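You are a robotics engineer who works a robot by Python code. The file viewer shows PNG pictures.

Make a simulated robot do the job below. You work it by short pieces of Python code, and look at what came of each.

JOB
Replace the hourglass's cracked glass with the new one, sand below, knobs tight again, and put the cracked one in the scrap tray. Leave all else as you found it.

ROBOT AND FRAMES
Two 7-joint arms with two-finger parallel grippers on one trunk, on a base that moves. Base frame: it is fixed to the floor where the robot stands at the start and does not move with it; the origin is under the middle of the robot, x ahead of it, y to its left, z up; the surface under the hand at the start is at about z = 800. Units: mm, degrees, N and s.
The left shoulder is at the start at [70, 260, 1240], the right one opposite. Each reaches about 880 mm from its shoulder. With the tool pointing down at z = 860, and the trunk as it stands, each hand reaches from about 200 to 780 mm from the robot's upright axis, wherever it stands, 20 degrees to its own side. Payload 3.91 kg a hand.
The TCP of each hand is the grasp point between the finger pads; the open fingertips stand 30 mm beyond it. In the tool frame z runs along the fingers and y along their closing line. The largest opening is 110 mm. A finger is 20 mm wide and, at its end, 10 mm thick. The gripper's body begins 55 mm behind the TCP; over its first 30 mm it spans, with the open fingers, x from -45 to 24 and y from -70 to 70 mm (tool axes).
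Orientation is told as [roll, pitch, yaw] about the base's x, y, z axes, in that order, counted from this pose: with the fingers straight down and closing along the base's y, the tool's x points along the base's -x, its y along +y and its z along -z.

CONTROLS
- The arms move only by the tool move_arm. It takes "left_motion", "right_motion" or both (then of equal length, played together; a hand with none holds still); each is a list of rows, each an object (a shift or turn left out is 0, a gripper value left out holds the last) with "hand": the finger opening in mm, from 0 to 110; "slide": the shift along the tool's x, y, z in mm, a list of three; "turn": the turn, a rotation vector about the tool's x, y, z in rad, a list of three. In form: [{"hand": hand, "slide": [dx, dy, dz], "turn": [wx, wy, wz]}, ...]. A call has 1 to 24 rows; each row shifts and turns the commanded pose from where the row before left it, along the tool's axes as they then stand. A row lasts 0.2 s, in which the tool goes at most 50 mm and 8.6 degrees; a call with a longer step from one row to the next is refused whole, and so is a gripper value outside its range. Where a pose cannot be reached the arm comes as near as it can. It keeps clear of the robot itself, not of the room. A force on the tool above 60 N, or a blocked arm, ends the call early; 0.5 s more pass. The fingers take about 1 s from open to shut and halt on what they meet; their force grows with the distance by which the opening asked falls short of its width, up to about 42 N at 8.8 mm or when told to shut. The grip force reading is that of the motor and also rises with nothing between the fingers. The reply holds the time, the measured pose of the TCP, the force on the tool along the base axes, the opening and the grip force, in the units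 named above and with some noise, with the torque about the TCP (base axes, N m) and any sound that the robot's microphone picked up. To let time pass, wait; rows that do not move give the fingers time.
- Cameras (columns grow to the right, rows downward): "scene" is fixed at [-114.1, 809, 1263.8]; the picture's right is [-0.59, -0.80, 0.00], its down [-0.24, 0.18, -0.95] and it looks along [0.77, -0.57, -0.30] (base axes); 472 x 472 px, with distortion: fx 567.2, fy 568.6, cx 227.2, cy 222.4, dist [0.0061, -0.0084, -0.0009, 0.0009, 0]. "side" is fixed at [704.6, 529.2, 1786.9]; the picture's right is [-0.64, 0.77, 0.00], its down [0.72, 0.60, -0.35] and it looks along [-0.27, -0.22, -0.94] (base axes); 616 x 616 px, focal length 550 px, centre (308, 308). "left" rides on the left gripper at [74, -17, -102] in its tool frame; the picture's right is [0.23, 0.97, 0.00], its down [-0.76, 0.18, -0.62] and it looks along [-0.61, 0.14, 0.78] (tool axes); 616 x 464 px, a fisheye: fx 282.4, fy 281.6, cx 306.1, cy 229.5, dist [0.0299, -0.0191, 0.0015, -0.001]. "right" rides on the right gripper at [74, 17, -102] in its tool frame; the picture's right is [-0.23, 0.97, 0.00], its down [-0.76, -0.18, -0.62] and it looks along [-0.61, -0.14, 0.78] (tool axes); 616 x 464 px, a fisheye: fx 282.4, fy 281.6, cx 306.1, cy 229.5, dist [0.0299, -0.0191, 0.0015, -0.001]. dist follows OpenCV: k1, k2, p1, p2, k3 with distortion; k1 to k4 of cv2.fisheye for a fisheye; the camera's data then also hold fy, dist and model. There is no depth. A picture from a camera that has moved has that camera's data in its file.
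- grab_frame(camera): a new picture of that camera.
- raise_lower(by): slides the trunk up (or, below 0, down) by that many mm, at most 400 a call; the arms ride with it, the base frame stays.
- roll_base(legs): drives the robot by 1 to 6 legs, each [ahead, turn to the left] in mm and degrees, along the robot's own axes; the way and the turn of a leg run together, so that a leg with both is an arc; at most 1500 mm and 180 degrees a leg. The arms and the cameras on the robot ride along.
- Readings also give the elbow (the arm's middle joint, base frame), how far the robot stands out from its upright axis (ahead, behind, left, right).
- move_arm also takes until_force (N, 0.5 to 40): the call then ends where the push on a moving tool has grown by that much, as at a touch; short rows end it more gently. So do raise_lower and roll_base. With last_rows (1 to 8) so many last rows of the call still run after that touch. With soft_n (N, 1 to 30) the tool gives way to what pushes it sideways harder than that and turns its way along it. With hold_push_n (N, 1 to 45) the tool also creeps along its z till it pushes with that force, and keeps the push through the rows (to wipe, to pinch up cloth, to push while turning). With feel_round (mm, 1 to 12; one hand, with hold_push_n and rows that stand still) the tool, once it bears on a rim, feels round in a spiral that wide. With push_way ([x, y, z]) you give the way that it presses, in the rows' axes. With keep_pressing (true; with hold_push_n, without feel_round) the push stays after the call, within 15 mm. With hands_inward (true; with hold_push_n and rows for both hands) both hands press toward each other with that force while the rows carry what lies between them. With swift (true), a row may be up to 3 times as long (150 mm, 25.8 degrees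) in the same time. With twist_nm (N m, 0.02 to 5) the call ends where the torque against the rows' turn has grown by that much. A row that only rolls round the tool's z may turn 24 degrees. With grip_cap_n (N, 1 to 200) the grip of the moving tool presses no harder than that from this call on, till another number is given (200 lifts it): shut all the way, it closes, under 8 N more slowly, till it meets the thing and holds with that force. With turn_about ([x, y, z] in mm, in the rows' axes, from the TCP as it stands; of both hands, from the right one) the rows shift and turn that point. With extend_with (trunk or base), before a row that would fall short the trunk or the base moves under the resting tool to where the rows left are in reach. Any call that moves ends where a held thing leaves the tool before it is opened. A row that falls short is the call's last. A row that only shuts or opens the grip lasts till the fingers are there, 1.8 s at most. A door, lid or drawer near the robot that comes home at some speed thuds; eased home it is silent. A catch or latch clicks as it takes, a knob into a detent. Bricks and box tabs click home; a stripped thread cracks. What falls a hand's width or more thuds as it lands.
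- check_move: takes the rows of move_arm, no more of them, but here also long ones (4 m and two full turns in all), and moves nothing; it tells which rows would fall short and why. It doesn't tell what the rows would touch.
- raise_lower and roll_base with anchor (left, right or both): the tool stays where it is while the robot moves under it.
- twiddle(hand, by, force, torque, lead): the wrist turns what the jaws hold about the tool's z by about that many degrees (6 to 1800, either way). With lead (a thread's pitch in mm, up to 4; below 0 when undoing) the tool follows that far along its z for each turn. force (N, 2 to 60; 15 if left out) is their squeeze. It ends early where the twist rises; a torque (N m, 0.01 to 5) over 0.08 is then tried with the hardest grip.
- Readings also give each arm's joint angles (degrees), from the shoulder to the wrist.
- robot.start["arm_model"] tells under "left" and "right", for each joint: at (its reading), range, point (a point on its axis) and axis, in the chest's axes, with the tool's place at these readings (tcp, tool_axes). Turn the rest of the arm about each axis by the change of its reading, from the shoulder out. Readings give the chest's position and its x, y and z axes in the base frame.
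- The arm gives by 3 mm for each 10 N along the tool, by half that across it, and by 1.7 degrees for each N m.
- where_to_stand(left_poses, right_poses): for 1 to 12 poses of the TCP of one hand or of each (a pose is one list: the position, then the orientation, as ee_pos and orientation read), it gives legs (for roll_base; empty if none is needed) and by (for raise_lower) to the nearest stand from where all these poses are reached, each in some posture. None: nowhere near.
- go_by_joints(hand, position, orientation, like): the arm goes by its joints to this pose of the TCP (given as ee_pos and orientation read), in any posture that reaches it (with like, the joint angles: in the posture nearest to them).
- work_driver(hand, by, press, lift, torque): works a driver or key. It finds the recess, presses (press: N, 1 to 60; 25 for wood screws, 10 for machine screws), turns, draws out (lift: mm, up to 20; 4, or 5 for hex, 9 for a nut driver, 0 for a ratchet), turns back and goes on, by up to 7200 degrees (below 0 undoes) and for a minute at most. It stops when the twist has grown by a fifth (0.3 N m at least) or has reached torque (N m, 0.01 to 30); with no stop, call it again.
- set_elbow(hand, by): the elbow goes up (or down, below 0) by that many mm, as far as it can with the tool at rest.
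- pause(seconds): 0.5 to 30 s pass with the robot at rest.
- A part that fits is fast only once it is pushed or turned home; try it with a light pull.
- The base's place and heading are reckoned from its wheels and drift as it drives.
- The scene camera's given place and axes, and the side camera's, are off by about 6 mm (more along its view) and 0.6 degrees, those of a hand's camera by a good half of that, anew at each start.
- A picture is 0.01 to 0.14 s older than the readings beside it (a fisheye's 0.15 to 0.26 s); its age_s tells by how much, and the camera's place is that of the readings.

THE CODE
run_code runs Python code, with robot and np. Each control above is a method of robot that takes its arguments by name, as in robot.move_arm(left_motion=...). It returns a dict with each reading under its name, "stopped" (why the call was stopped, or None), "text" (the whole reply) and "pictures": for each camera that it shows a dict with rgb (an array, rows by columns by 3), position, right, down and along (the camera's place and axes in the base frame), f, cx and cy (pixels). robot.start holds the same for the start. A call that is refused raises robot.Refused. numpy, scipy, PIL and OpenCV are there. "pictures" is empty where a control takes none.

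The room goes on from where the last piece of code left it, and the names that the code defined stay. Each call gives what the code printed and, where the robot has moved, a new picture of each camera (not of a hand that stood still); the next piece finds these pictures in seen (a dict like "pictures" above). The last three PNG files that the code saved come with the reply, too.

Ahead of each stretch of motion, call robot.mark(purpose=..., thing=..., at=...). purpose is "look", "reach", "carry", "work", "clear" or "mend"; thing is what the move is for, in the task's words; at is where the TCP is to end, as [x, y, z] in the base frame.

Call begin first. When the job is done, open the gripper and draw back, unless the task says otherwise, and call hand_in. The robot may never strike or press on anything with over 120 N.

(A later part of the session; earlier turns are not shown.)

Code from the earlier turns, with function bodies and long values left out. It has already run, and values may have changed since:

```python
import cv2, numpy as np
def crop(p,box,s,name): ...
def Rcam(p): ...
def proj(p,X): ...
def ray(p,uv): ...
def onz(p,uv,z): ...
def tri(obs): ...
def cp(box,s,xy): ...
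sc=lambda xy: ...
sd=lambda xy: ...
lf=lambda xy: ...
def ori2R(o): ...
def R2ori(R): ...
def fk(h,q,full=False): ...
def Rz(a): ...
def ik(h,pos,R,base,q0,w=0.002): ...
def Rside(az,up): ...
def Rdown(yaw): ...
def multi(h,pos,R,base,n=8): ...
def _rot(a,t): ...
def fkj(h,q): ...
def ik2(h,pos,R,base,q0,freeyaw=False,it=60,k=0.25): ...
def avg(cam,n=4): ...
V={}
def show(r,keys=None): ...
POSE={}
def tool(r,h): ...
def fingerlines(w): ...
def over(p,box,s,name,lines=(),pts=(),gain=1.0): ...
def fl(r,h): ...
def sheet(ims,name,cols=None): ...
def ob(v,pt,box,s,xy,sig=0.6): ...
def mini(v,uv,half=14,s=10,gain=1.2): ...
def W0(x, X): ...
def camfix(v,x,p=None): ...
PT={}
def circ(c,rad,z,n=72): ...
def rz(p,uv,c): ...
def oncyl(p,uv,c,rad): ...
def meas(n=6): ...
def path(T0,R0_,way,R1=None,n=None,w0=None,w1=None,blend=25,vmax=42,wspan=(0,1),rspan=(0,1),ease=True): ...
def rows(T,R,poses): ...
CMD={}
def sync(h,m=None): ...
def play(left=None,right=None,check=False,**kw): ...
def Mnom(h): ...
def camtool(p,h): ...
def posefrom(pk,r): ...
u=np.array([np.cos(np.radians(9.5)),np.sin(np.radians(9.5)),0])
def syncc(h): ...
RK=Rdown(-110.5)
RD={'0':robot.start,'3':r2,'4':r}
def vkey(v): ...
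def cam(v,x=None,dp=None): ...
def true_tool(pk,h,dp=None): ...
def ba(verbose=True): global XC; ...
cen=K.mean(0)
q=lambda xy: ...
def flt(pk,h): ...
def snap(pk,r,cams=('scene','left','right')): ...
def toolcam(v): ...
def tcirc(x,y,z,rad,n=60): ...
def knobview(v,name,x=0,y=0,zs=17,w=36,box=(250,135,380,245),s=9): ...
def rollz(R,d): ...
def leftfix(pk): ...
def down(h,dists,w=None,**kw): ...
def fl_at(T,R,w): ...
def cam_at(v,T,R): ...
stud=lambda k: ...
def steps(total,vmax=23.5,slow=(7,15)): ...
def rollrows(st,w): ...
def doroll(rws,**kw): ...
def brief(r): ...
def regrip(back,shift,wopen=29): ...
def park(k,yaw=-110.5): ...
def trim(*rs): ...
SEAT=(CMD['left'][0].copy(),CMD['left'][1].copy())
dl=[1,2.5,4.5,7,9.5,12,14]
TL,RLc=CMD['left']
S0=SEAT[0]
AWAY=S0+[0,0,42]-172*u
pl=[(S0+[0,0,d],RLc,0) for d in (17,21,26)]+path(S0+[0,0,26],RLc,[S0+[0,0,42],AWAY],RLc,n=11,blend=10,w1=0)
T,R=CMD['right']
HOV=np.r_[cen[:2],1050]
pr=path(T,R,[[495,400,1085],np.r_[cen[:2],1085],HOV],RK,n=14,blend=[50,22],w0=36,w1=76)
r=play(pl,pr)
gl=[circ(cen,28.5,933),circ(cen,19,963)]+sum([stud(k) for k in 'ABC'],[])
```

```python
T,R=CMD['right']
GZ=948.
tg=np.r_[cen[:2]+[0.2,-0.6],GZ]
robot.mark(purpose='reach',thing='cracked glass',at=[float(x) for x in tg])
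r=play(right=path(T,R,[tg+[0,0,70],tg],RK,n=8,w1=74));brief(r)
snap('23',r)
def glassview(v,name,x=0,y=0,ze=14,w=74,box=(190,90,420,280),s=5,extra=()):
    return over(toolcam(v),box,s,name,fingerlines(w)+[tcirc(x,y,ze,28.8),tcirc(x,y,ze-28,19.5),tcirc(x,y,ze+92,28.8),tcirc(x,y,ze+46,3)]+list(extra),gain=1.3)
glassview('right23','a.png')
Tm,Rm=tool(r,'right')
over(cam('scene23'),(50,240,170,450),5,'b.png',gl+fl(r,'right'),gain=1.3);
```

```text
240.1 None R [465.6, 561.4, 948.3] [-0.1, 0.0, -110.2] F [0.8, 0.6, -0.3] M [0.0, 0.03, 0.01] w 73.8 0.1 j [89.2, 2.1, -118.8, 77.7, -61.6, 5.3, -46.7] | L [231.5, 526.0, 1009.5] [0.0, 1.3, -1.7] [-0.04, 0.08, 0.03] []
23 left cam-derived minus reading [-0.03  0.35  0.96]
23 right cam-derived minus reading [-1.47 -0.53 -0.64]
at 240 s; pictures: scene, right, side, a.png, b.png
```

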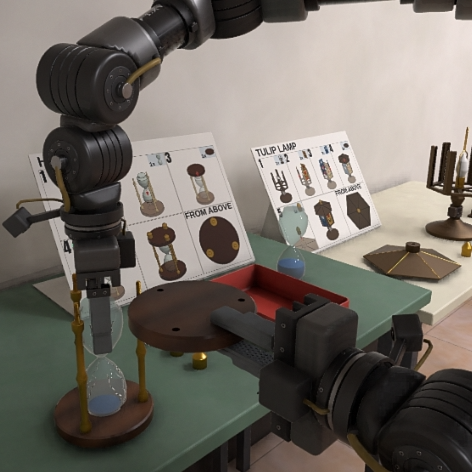

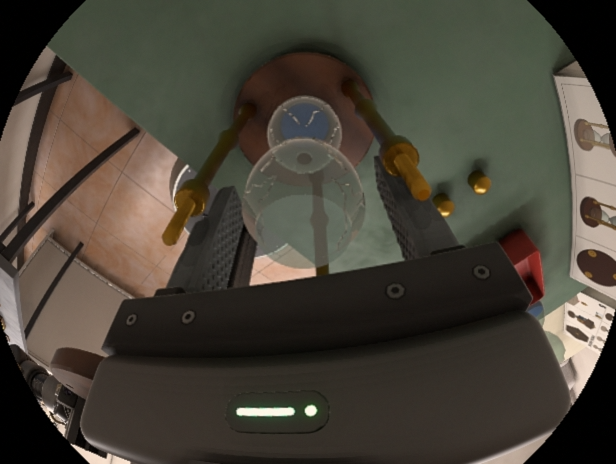

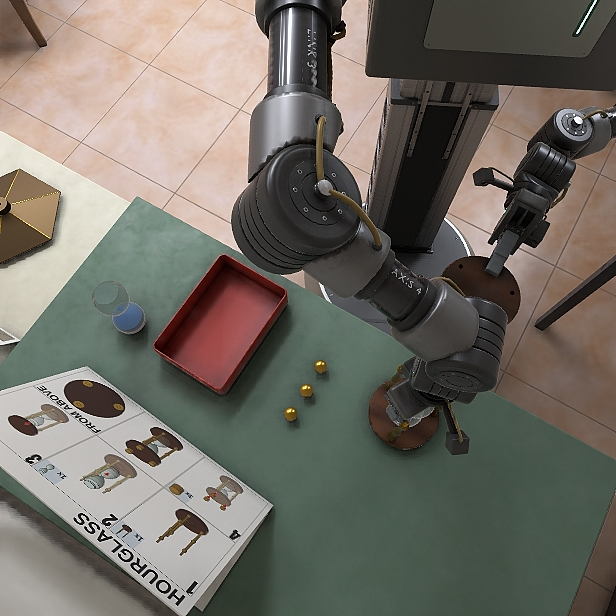

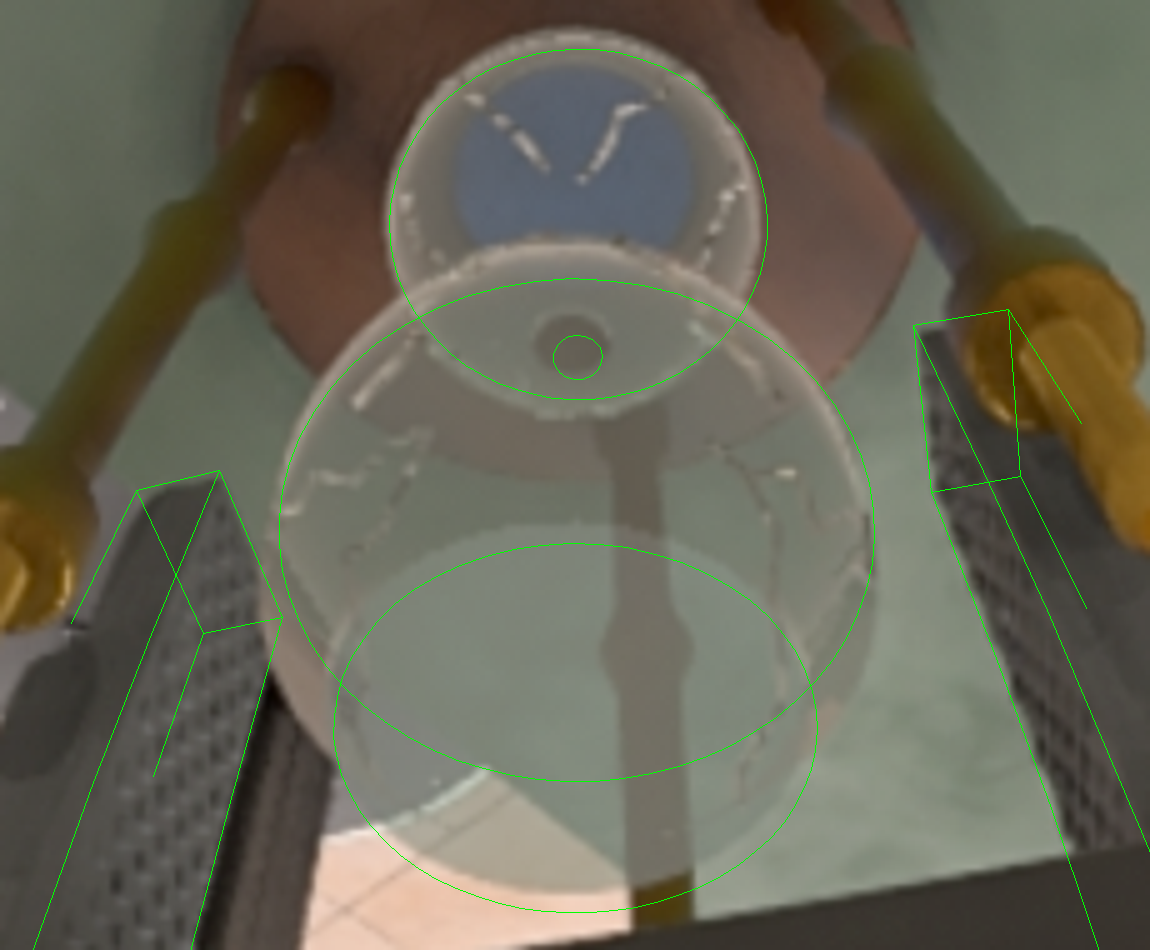

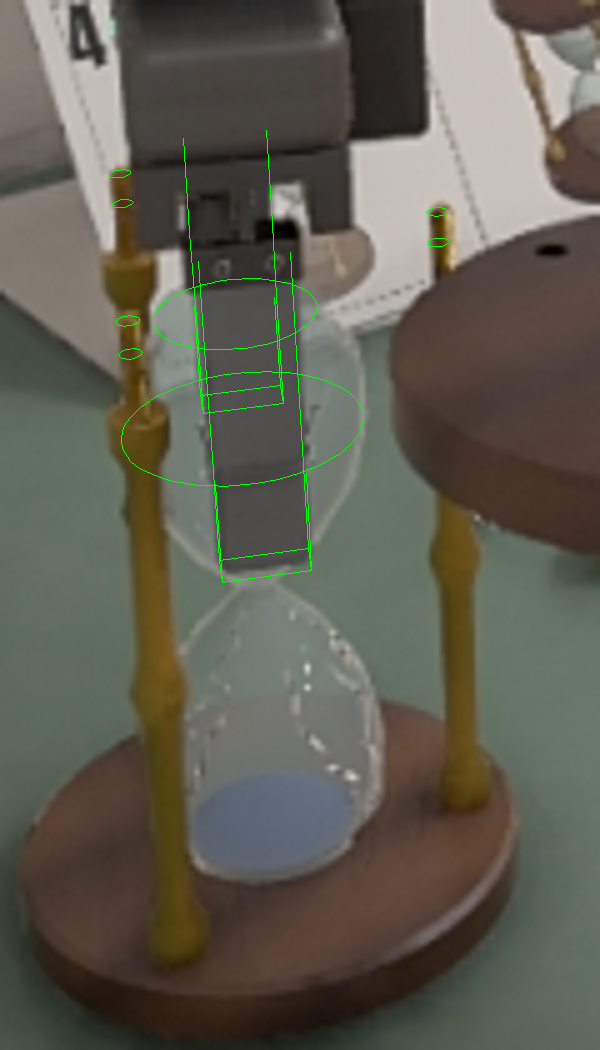

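```python
T,R=CMD['right'];T1=T+R@np.array([1.6,-0.6,0])
r=play(right=[((T+T1)/2,R,69),(T1,R,65),(T1,R,62),(T1,R,0)],grip_cap_n=10);brief(r)
snap('24',r);glassview('right24','a.png',w=r['right_width']);GRIP_OLD=(CMD['right'][0].copy(),r)
```

```text
241.9 None R [466.8, 562.0, 949.5] [-0.1, -0.3, -110.1] F [0.3, 0.4, 0.6] M [-0.03, 0.04, 0.02] w 56.6 11.5 j [89.3, 1.7, -118.8, 77.0, -61.7, 5.8, -47.0] | L [231.5, 525.9, 1009.5] [-0.5, 0.3, -1.3] [0.03, 0.11, 0.0] []
24 left cam-derived minus reading [-0.03  0.35  0.97]
24 right cam-derived minus reading [-1.63  1.66  0.49]
at 242 s; pictures: scene, right, side, a.png
```

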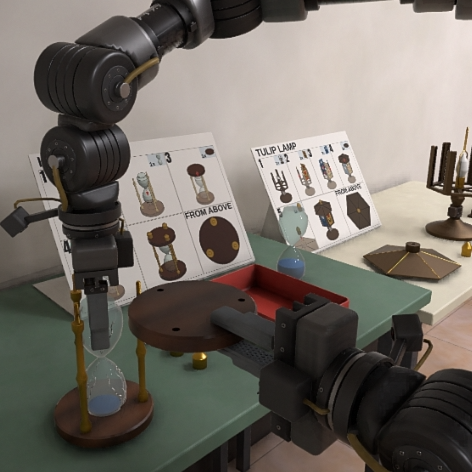

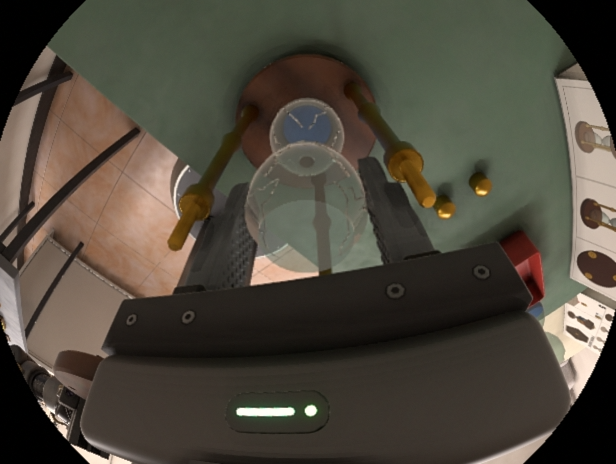

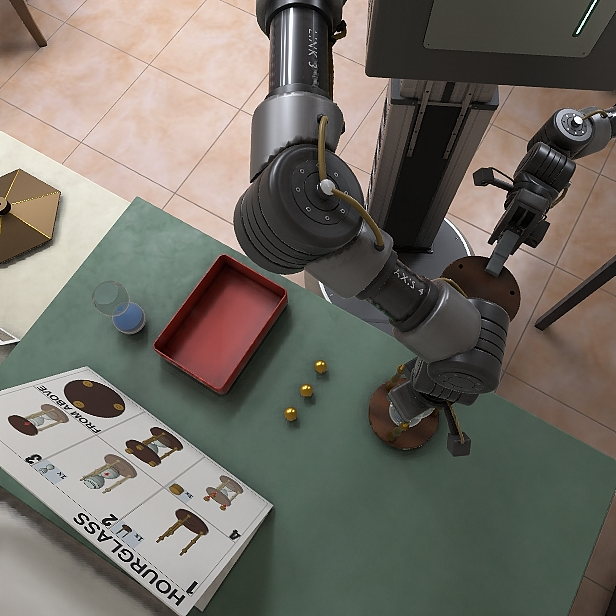

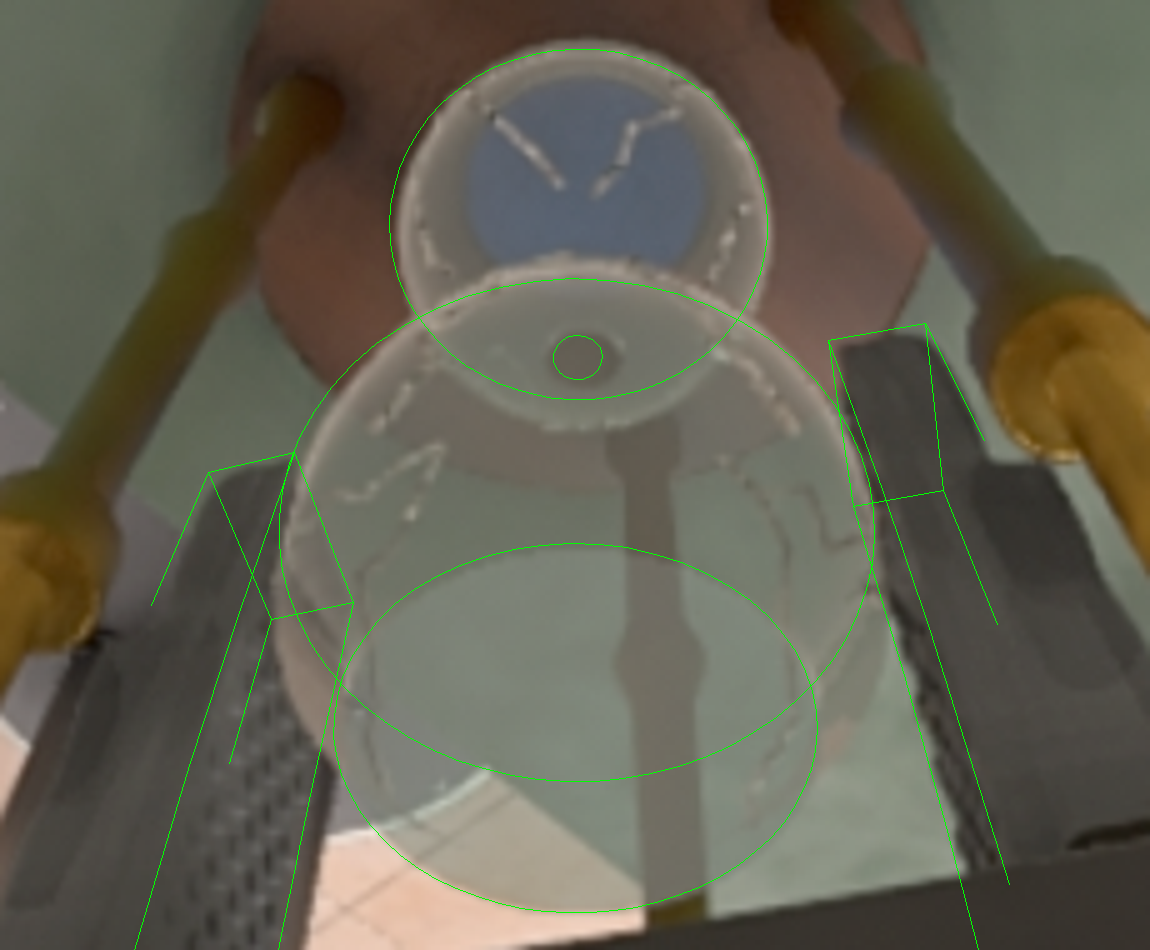

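```python
S0c=cam('side0');SC0=cam('scene0')
sdp=[cp((70,240),5,xy) for xy in [(765,68),(1088,252),(755,755),(412,530)]]
scp=[np.array(x)/2.5-0.5 for x in [(873,745),(737,824),(498,712),(640,658)]]
TR=[]
for a,b in zip(sdp,scp):
    X,e=tri([(S0c,a),(SC0,b)]);print(X,e);TR.append(X)
TR=np.array(TR);print(TR.mean(0))
print(PT['ntop'],PT['nsand'])
T,R=CMD['right']
SCR=np.array([522.,205])
pr=path(T,R,[T+[0,0,205],np.r_[SCR+[-3,25],1150],np.r_[SCR,1050],np.r_[SCR,955]],RK,blend=[16,70,30],vmax=38)
pr=[(T+[0,0,2],R,0),(T+[0,0,7],R,0)]+path(T+[0,0,7],R,[T+[0,0,205],np.r_[SCR+[-3,25],1150],np.r_[SCR,1050],np.r_[SCR,955]],RK,blend=[16,70,30],n=22)
print(len(pr),[np.round(x[0]).tolist() for x in pr]);play(right=pr,check=True)
```

```text
[456.76 125.49 852.79] [array([-0.1, -0.2]), array([-0.2,  0.1])]
[434.12 266.24 848.68] [array([0.2, 0.7]), array([ 0.8, -0.3])]
[646.43 300.57 851.48] [array([-0.2, -0.4]), array([-0.4,  0.1])]
[667.29 154.9  852.01] [array([0. , 0.1]), array([ 0.1, -0. ])]
[551.15 211.8  851.24]
[656.5   72.17 948.84] [656.86  72.45 835.64]
24 [[465.0, 564.0, 950.0], [465.0, 564.0, 955.0], [465.0, 564.0, 964.0], [465.0, 564.0, 983.0], [465.0, 564.0, 1011.0], [465.0, 564.0, 1049.0], [465.0, 564.0, 1087.0], [465.0, 564.0, 1124.0], [468.0, 550.0, 1153.0], [474.0, 513.0, 1153.0], [479.0, 475.0, 1152.0], [485.0, 438.0, 1152.0], [491.0, 401.0, 1152.0], [497.0, 364.0, 1151.0], [503.0, 327.0, 1151.0], [509.0, 290.0, 1151.0], [515.0, 253.0, 1145.0], [519.0, 226.0, 1121.0], [521.0, 214.0, 1086.0], [522.0, 207.0, 1049.0], [522.0, 205.0, 1011.0], [522.0, 205.0, 983.0], [522.0, 205.0, 964.0], [522.0, 205.0, 955.0]]
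every row is in reach
at 242 s; pictures: scene, side
```

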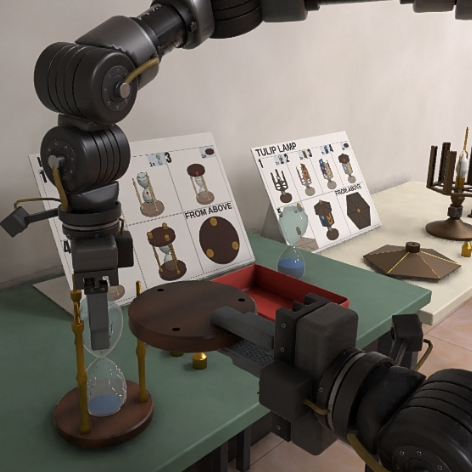

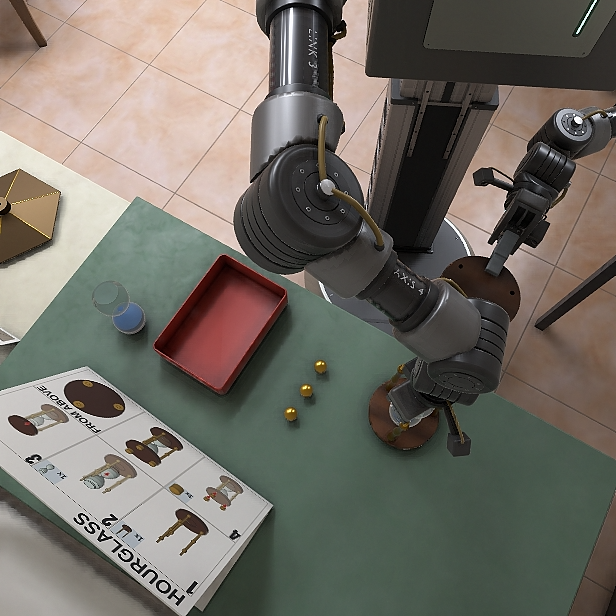

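```python
robot.mark(purpose='carry',thing='cracked glass',at=[522,205,938])
r=play(right=[(T+[0,0,d],R,0) for d in (2,5,9,14)],until_force=5);brief(r)
if not r['stopped']:
    snap('25',r,('scene','right'));glassview('right25','a.png',w=r['right_width'])
    over(cam('scene25'),(50,240,170,450),5,'b.png',[],gain=1.3);
```

```text
243.1 None R [464.9, 562.4, 963.8] [0.0, -0.3, -110.1] F [-0.6, 0.8, -1.5] M [0.0, 0.01, 0.01] w 56.6 11.0 j [90.8, 2.2, -117.9, 78.4, -62.7, 6.4, -46.3] | L [231.5, 526.0, 1009.5] [-0.2, 0.1, -1.8] [0.0, 0.08, -0.01] []
25 right cam-derived minus reading [0.73 1.59 1.09]
at 243 s; pictures: scene, right, side, a.png, b.png
```

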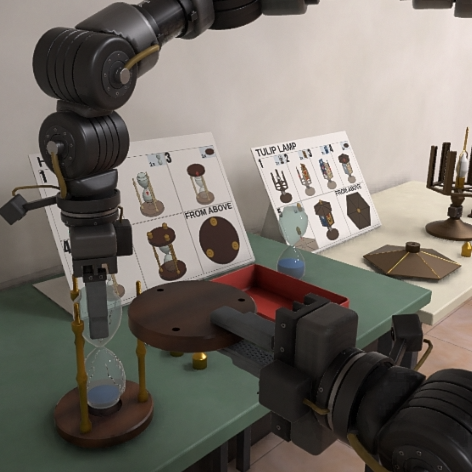

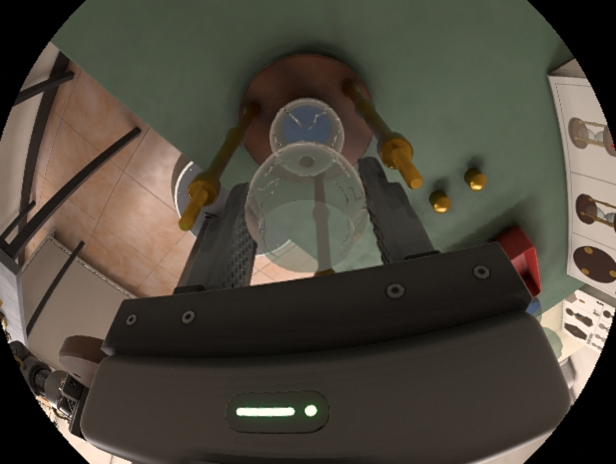

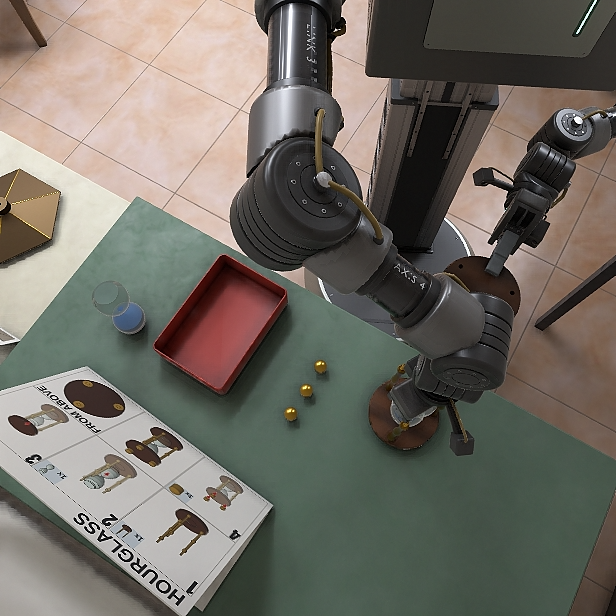

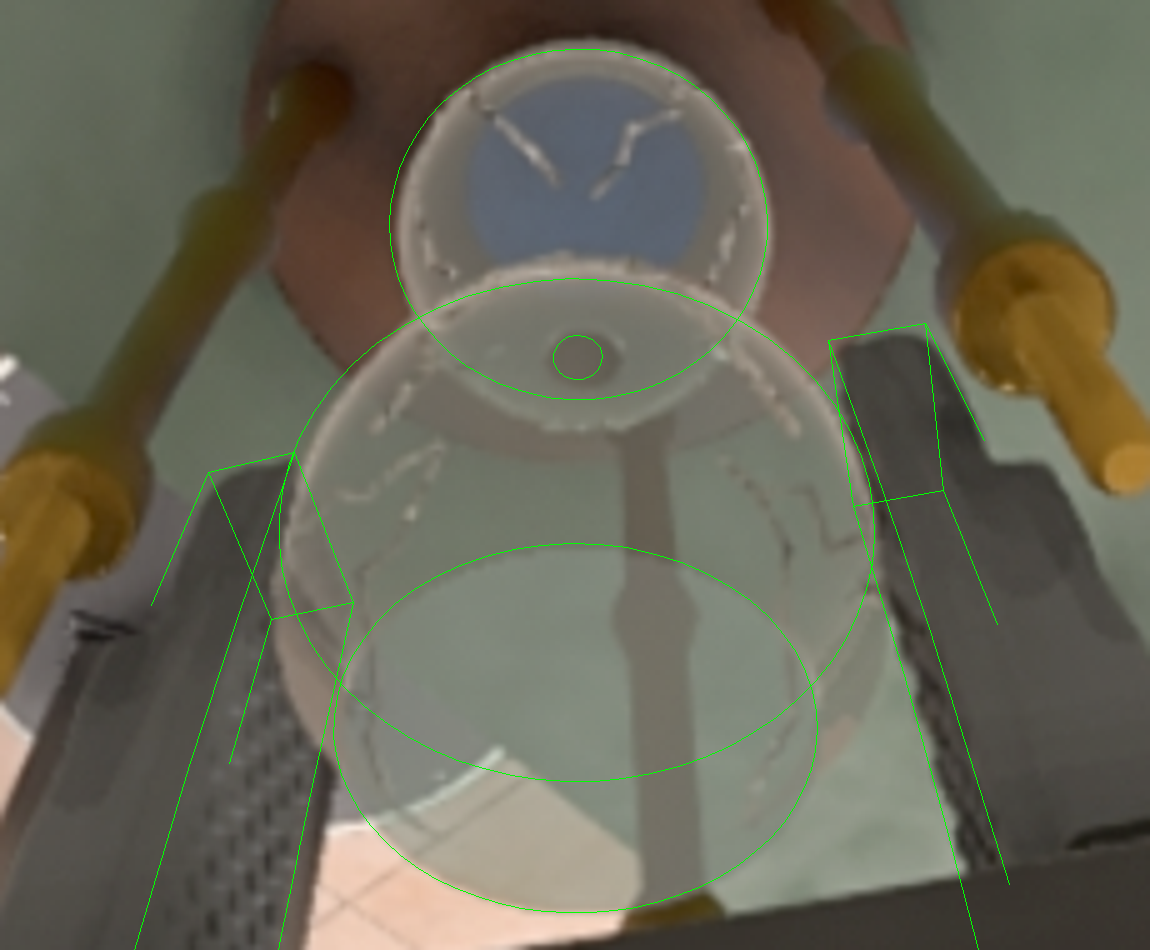

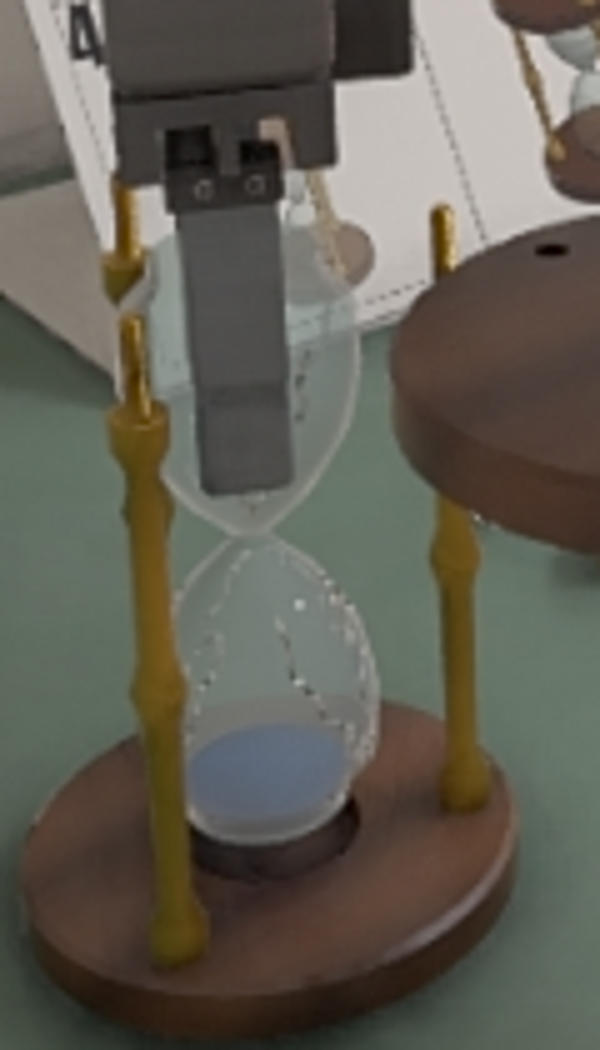

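```python
T,R=CMD['right']
pr=path(T,R,[np.r_[T[:2],1156],[485,440,1150],np.r_[SCR+[-2,12],1060],np.r_[SCR,1010],np.r_[SCR,952]],RK,blend=[16,50,50,20],n=22,w1=0)
print([np.round(x[0]).tolist() for x in pr])
r=play(right=pr);brief(r)
if not r['stopped']:
    r=down('right',[4,7,10,12,14,16,18,20,22,24],until_force=2.5);brief(r)
snap('26',r,('scene','right','side'));glassview('right26','a.png',w=r['right_width']);
```

```text
[[465.0, 564.0, 971.0], [465.0, 564.0, 988.0], [465.0, 564.0, 1014.0], [465.0, 564.0, 1049.0], [465.0, 564.0, 1084.0], [465.0, 564.0, 1119.0], [466.0, 560.0, 1152.0], [471.0, 526.0, 1154.0], [477.0, 492.0, 1153.0], [482.0, 458.0, 1149.0], [487.0, 424.0, 1142.0], [493.0, 392.0, 1131.0], [498.0, 360.0, 1118.0], [503.0, 328.0, 1105.0], [508.0, 296.0, 1092.0], [513.0, 264.0, 1079.0], [518.0, 232.0, 1065.0], [521.0, 212.0, 1038.0], [522.0, 206.0, 1004.0], [522.0, 205.0, 978.0], [522.0, 205.0, 961.0], [522.0, 205.0, 952.0]]
248.0 None R [523.4, 204.9, 953.2] [-0.1, -0.3, -110.1] F [0.7, 0.6, -0.5] M [-0.03, -0.01, 0.01] w 56.6 10.9 j [92.2, 57.6, -124.5, 121.7, -61.0, -15.2, -64.1] | L [231.7, 525.7, 1009.5] [0.2, -0.5, -0.7] [0.0, 0.08, 0.0] []
249.7 stopped in row 6 (right hand): the force on the tool changed by as much as was asked; the commanded pose now lies on the row's line, as far along as the tool got R [523.7, 203.6, 940.1] [0.0, -0.2, -110.1] F [-0.1, 0.6, 0.2] M [0.01, -0.02, -0.02] w 56.6 11.0 j [88.3, 57.9, -121.9, 120.0, -60.8, -16.6, -65.9] | L [231.7, 525.7, 1009.5] [-0.1, 0.2, -1.3] [-0.02, 0.11, -0.01] []
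26 right cam-derived minus reading [ 0.51 -0.03  0.57]
at 250 s; pictures: scene, right, side, a.png
```

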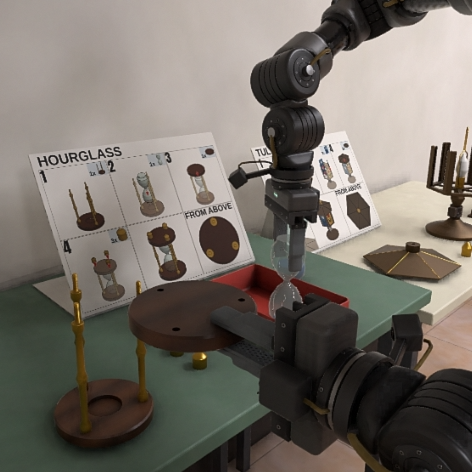

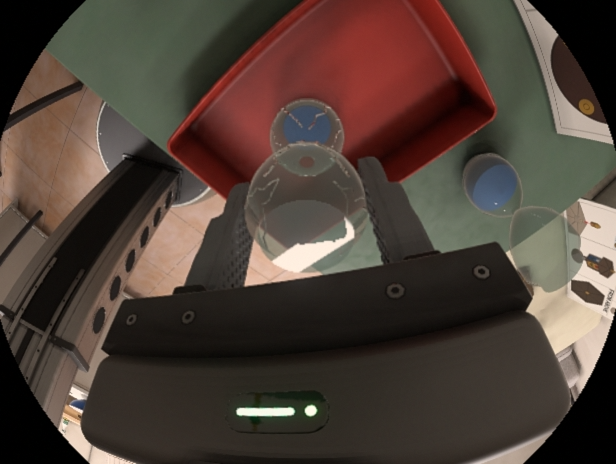

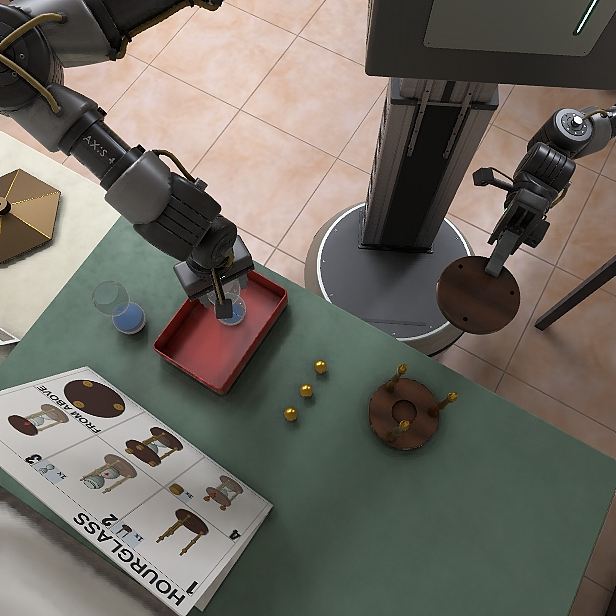

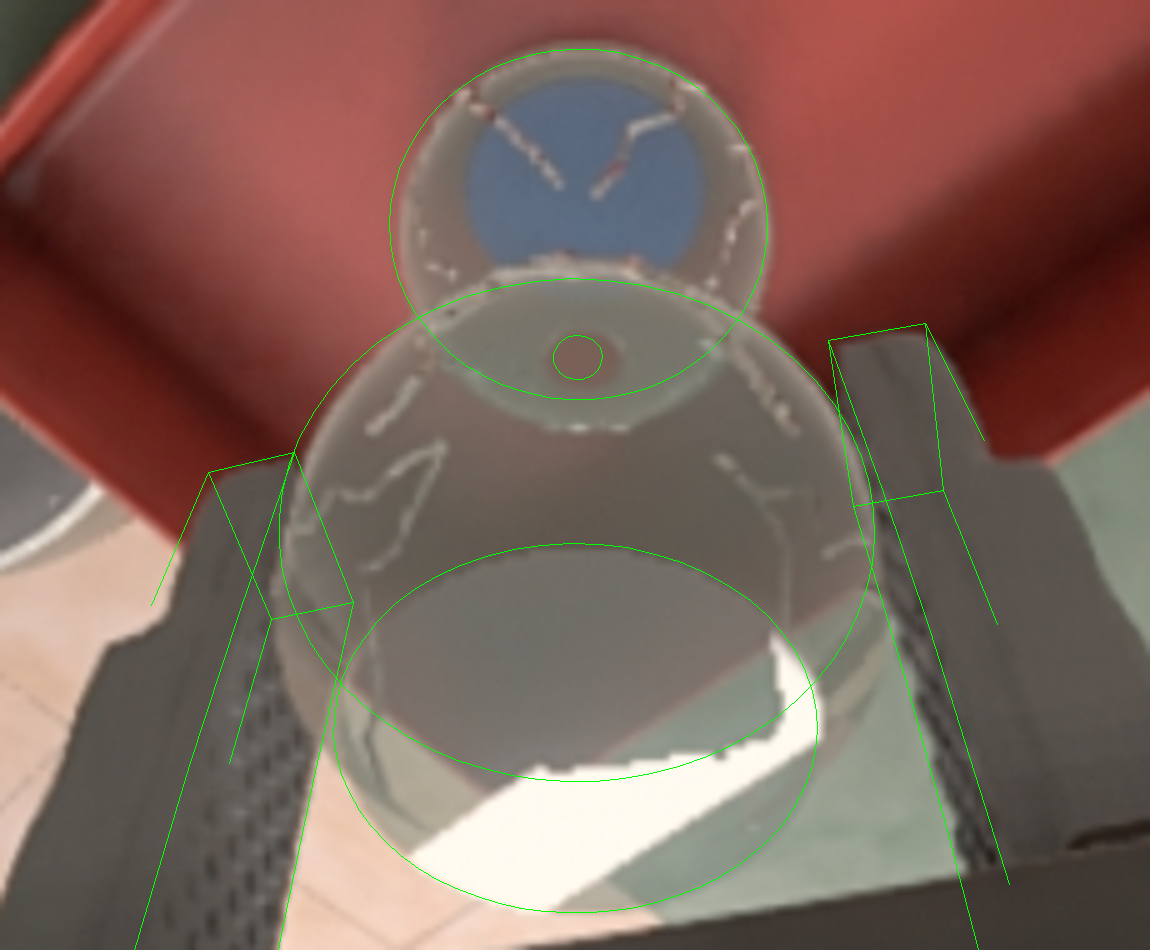

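```python
NG=(PT['ntop']+PT['nsand'])/2;NG[2]=948.5
def glines(c,ztop): return [circ(c,19.5,ztop),circ(c,28.8,ztop-28),circ(c,3,ztop-74),circ(c,28.8,ztop-120),circ(c,19.5,ztop-148)]
Tm=(np.array(r['right_ee_pos'])+POSE['26']['right_ee_pos'])/2
over(cam_at('right26',Tm,tool(POSE['26'],'right')[1]),(450,140,600,300),6,'a.png',glines(NG,948.5),gain=1.2)
over(cam('side26'),(80,270,160,350),10,'b.png',glines(NG,948.5),gain=1.2)
sheet([over(cam('scene26'),(45,265,165,460),5,None,[circ(cen,21,816.5),circ(cen,61,816.5)],gain=1.4),over(cam('side26'),(360,360,470,460),6,None,[circ(cen,21,816.5),circ(cen,61,816.5)],gain=1.4)],'c.png')
```

```text
at 250 s; pictures: a.png, b.png, c.png
```

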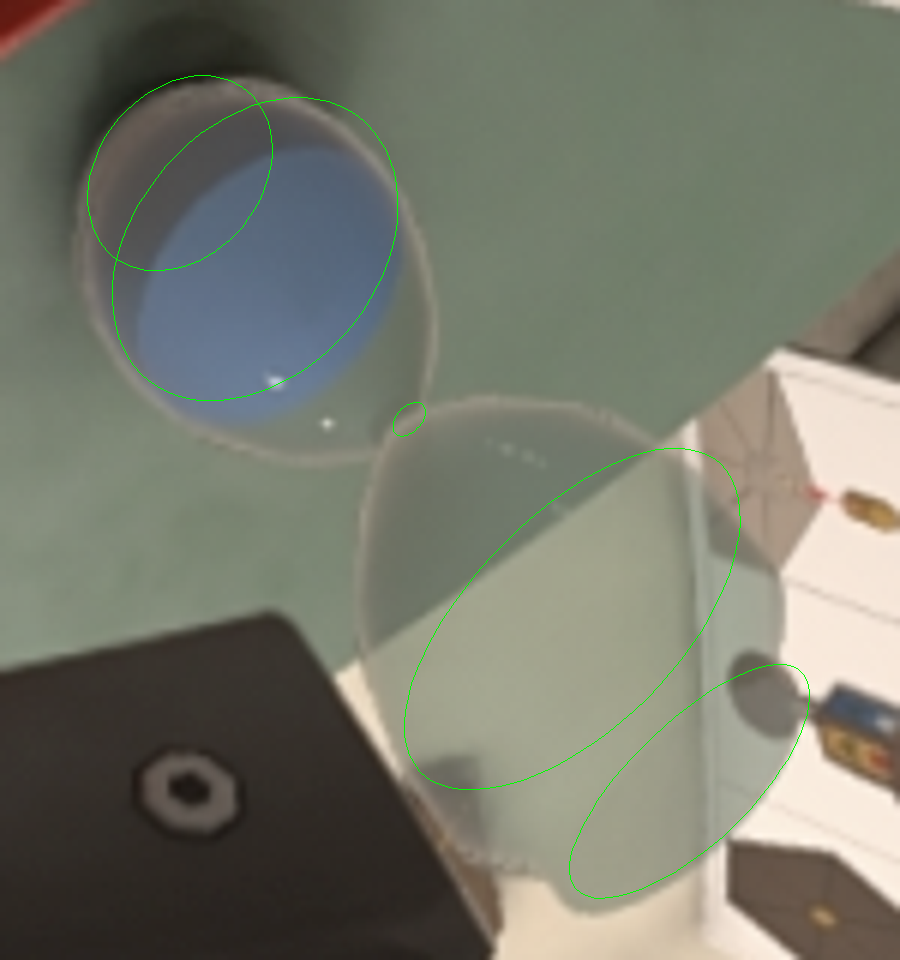

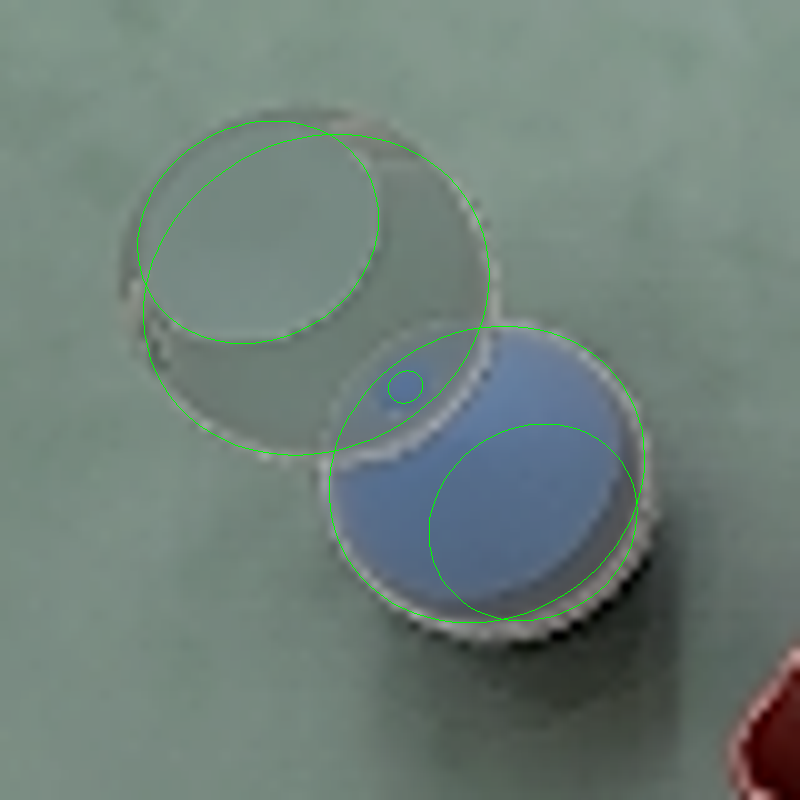

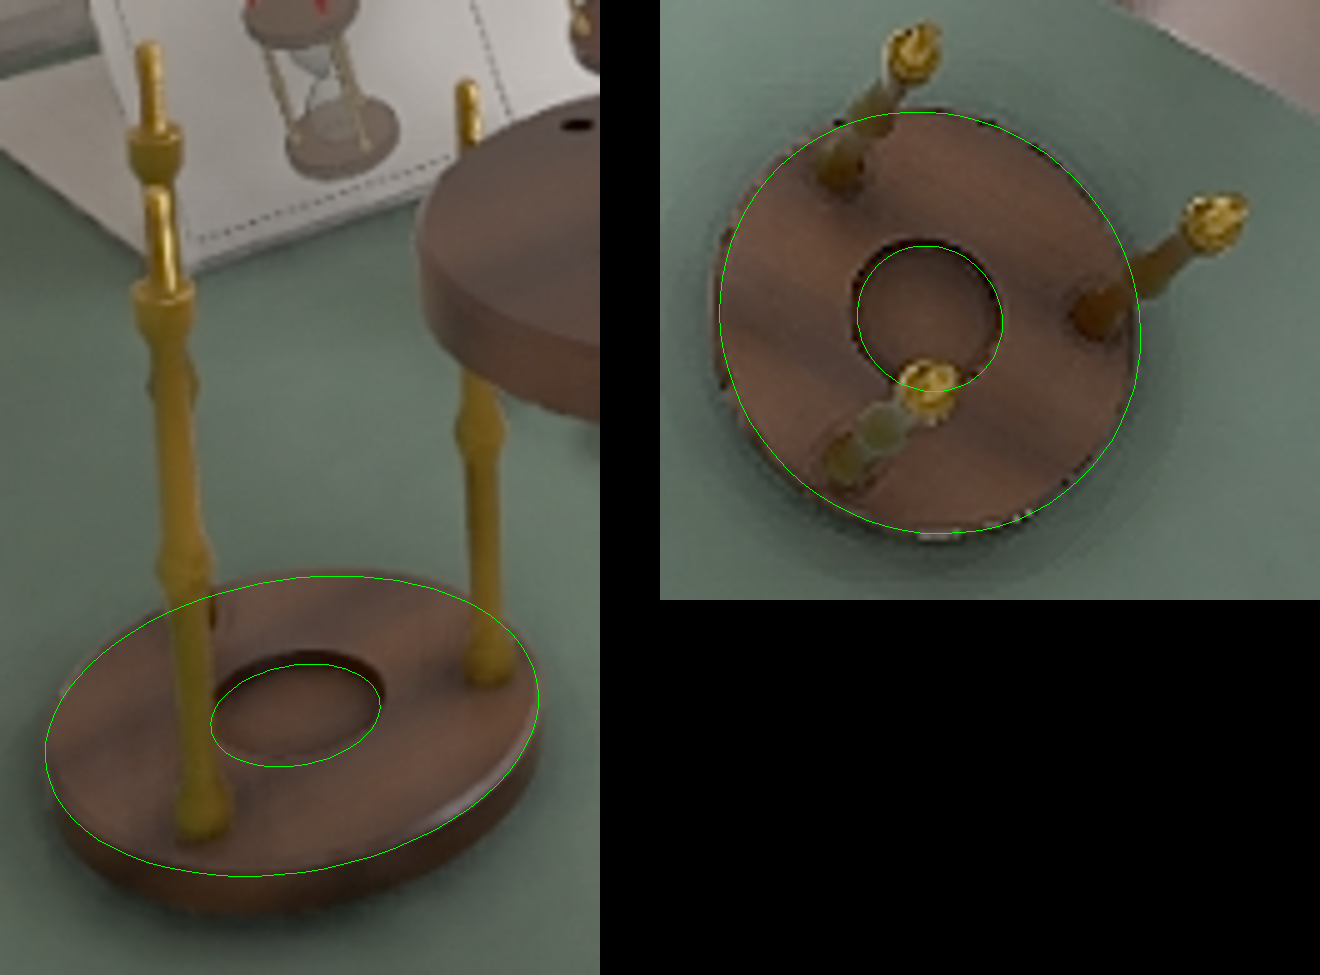

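```python
CMD['right']=(np.r_[SCR,939.0],RK);T,R=CMD['right']
tg=np.r_[NG[:2]+[-2,-0.5],935.]
pr=path(T,R,[T+[0,0,75],np.r_[tg[:2],1014],np.r_[tg[:2],985]],RK,blend=[22,22],n=13,w1=78)
pr+=[(np.r_[tg[:2],z],RK,76) for z in (972,957,945,938,935)]
print([np.round(x[0]).tolist() for x in pr]);c=robot.check_move(right_motion=rows(T,R,pr));print(c['text'])
if 'every row' in c['text']:
    robot.mark(purpose='clear',thing='cracked glass',at=[522,205,1010])
    r=play(right=[(T,R,78)]);brief(r)
    robot.mark(purpose='reach',thing='new glass',at=[float(x) for x in tg])
    r=play(right=pr);brief(r)
    snap('27',r,('scene','right','side'));glassview('right27','a.png',w=r['right_width']);
```

```text
[[522.0, 205.0, 946.0], [522.0, 205.0, 960.0], [522.0, 205.0, 980.0], [525.0, 202.0, 1007.0], [543.0, 184.0, 1014.0], [562.0, 164.0, 1014.0], [582.0, 145.0, 1014.0], [601.0, 125.0, 1014.0], [621.0, 106.0, 1014.0], [640.0, 86.0, 1014.0], [653.0, 74.0, 1005.0], [655.0, 72.0, 992.0], [655.0, 72.0, 985.0], [655.0, 72.0, 972.0], [655.0, 72.0, 957.0], [655.0, 72.0, 945.0], [655.0, 72.0, 938.0], [655.0, 72.0, 935.0]]
every row is in reach
250.2 None R [523.8, 203.5, 939.9] [0.0, -0.2, -110.1] F [-0.5, 0.2, -0.5] M [-0.01, 0.01, -0.02] w 77.6 0.1 j [88.3, 57.9, -121.9, 119.9, -60.8, -16.6, -65.9] | L [231.6, 525.8, 1009.6] [0.7, 0.7, -1.1] [-0.02, 0.06, 0.02] []
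254.5 None R [655.8, 70.8, 937.0] [0.1, -0.1, -110.1] F [0.0, -0.3, -0.2] M [0.01, 0.03, -0.02] w 77.6 0.0 j [88.6, 71.6, -120.8, 92.3, -57.8, -1.8, -103.5] | L [231.7, 525.7, 1009.5] [-0.1, -0.7, -1.3] [-0.02, 0.08, 0.01] []
27 right cam-derived minus reading [0.64 0.14 0.43]
at 255 s; pictures: scene, right, side, a.png
```

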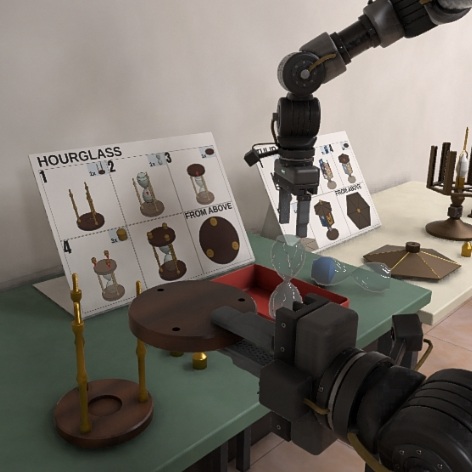

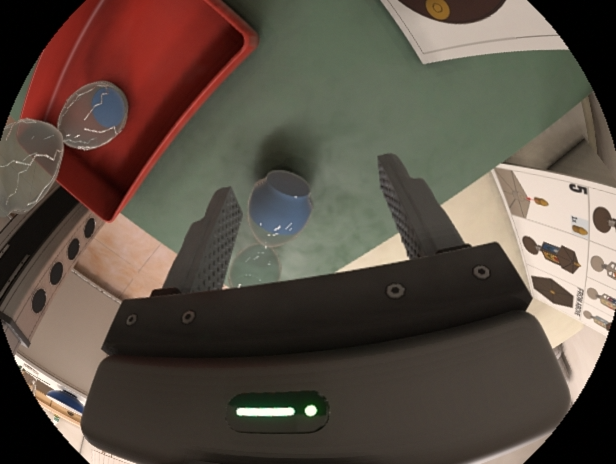

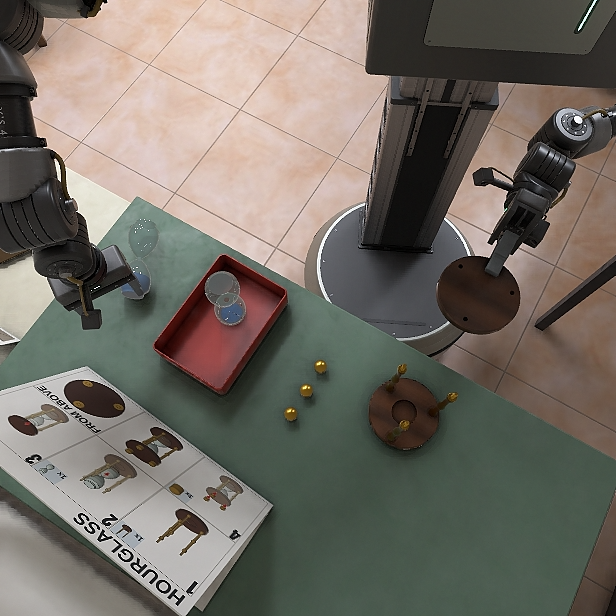

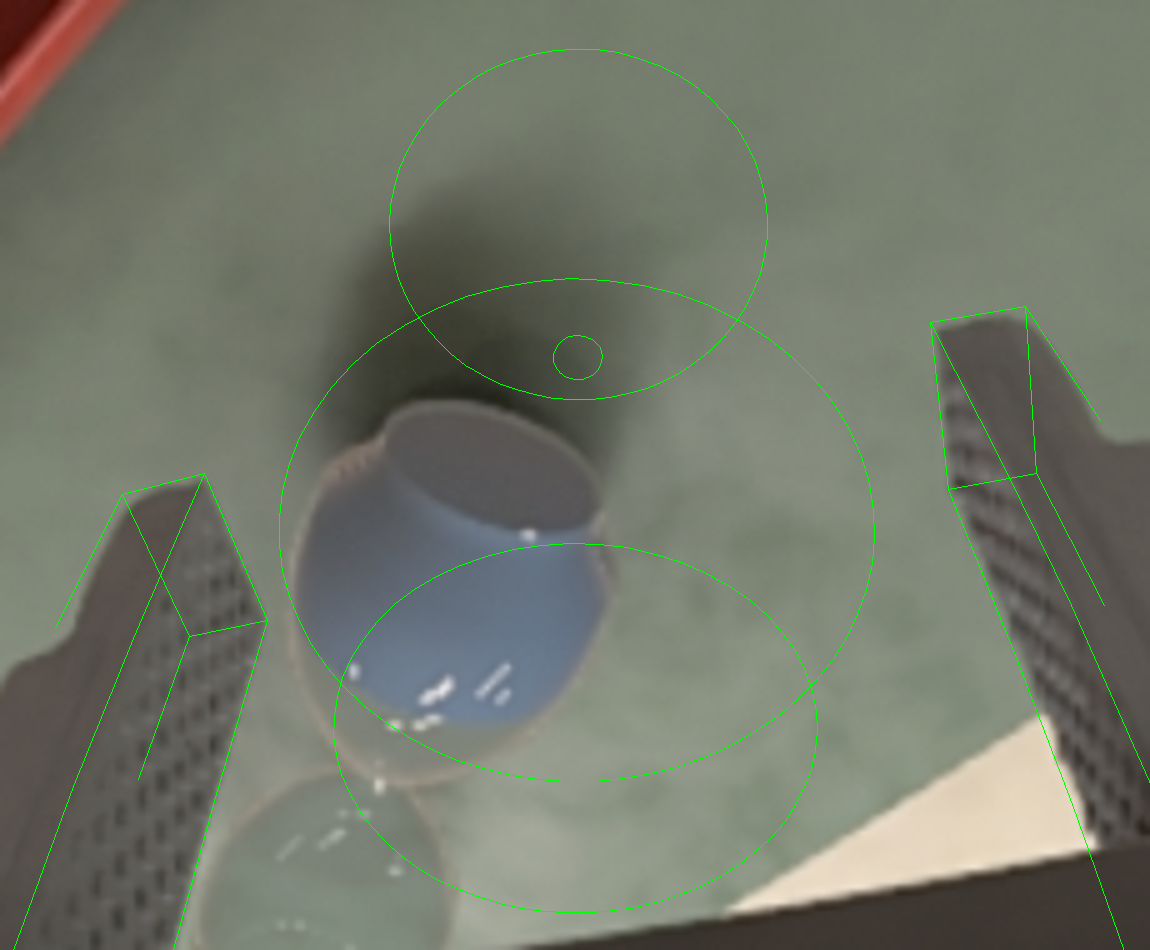

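```python
print(r['text'])
for c in ('scene','side','right'): V[c+'28']=avg(c)
POSE['28']=POSE['27'];RD['28']=r
for c in ('scene','side','right'): print(c,np.abs(V[c+'28']['rgb'].astype(int)-V[c+'27']['rgb']).max())
crop(V['side28'],(100,195,190,315),9,'a.png')
crop(V['scene28'],(295,235,410,310),10,'b.png')
crop(V['right28'],(200,150,340,305),7,'c.png')
```

```text
time: 254.5
left_ee_pos: [231.7, 525.7, 1009.5]
left_orientation: [-90.2, -0.1, 99.5]
left_ft_force: [-0.1, -0.7, -1.3]
left_wrist_torque: [-0.02, 0.08, 0.01]
left_width: 15.5
left_gripper_force: 41.7
left_joint angles: [-15.5, 22.3, -61.5, 125.9, 37.3, -5.2, 81.7]
left_elbow: [-240.0, 589.9, 995.9]
right_ee_pos: [655.8, 70.8, 937.0]
right_orientation: [0.1, -0.1, -110.1]
right_ft_force: [0.0, -0.3, -0.2]
right_wrist_torque: [0.01, 0.03, -0.02]
right_width: 77.6
right_gripper_force: 0.0
right_joint angles: [88.6, 71.6, -120.8, 92.3, -57.8, -1.8, -103.5]
right_elbow: [523.6, -78.3, 1328.2]
right joints allow a turn about the tool's z of: [280.0, -70.0]
trunk travel left (down, up): [-855.0, 85.0]
robot x, y, heading: [-5.8, 288.3, 36.1]
stands out: [504.0, 284.0, 452.0, 680.0]
chest position: [-6.3, 290.5, 1347.5]
chest axes: [[0.8092, 0.5875, -0.0002], [-0.5875, 0.8092, 0.0002], [0.0003, -0.0001, 1.0]]
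scene 3
side 3
right 5
at 255 s; pictures: a.png, b.png, c.png
```

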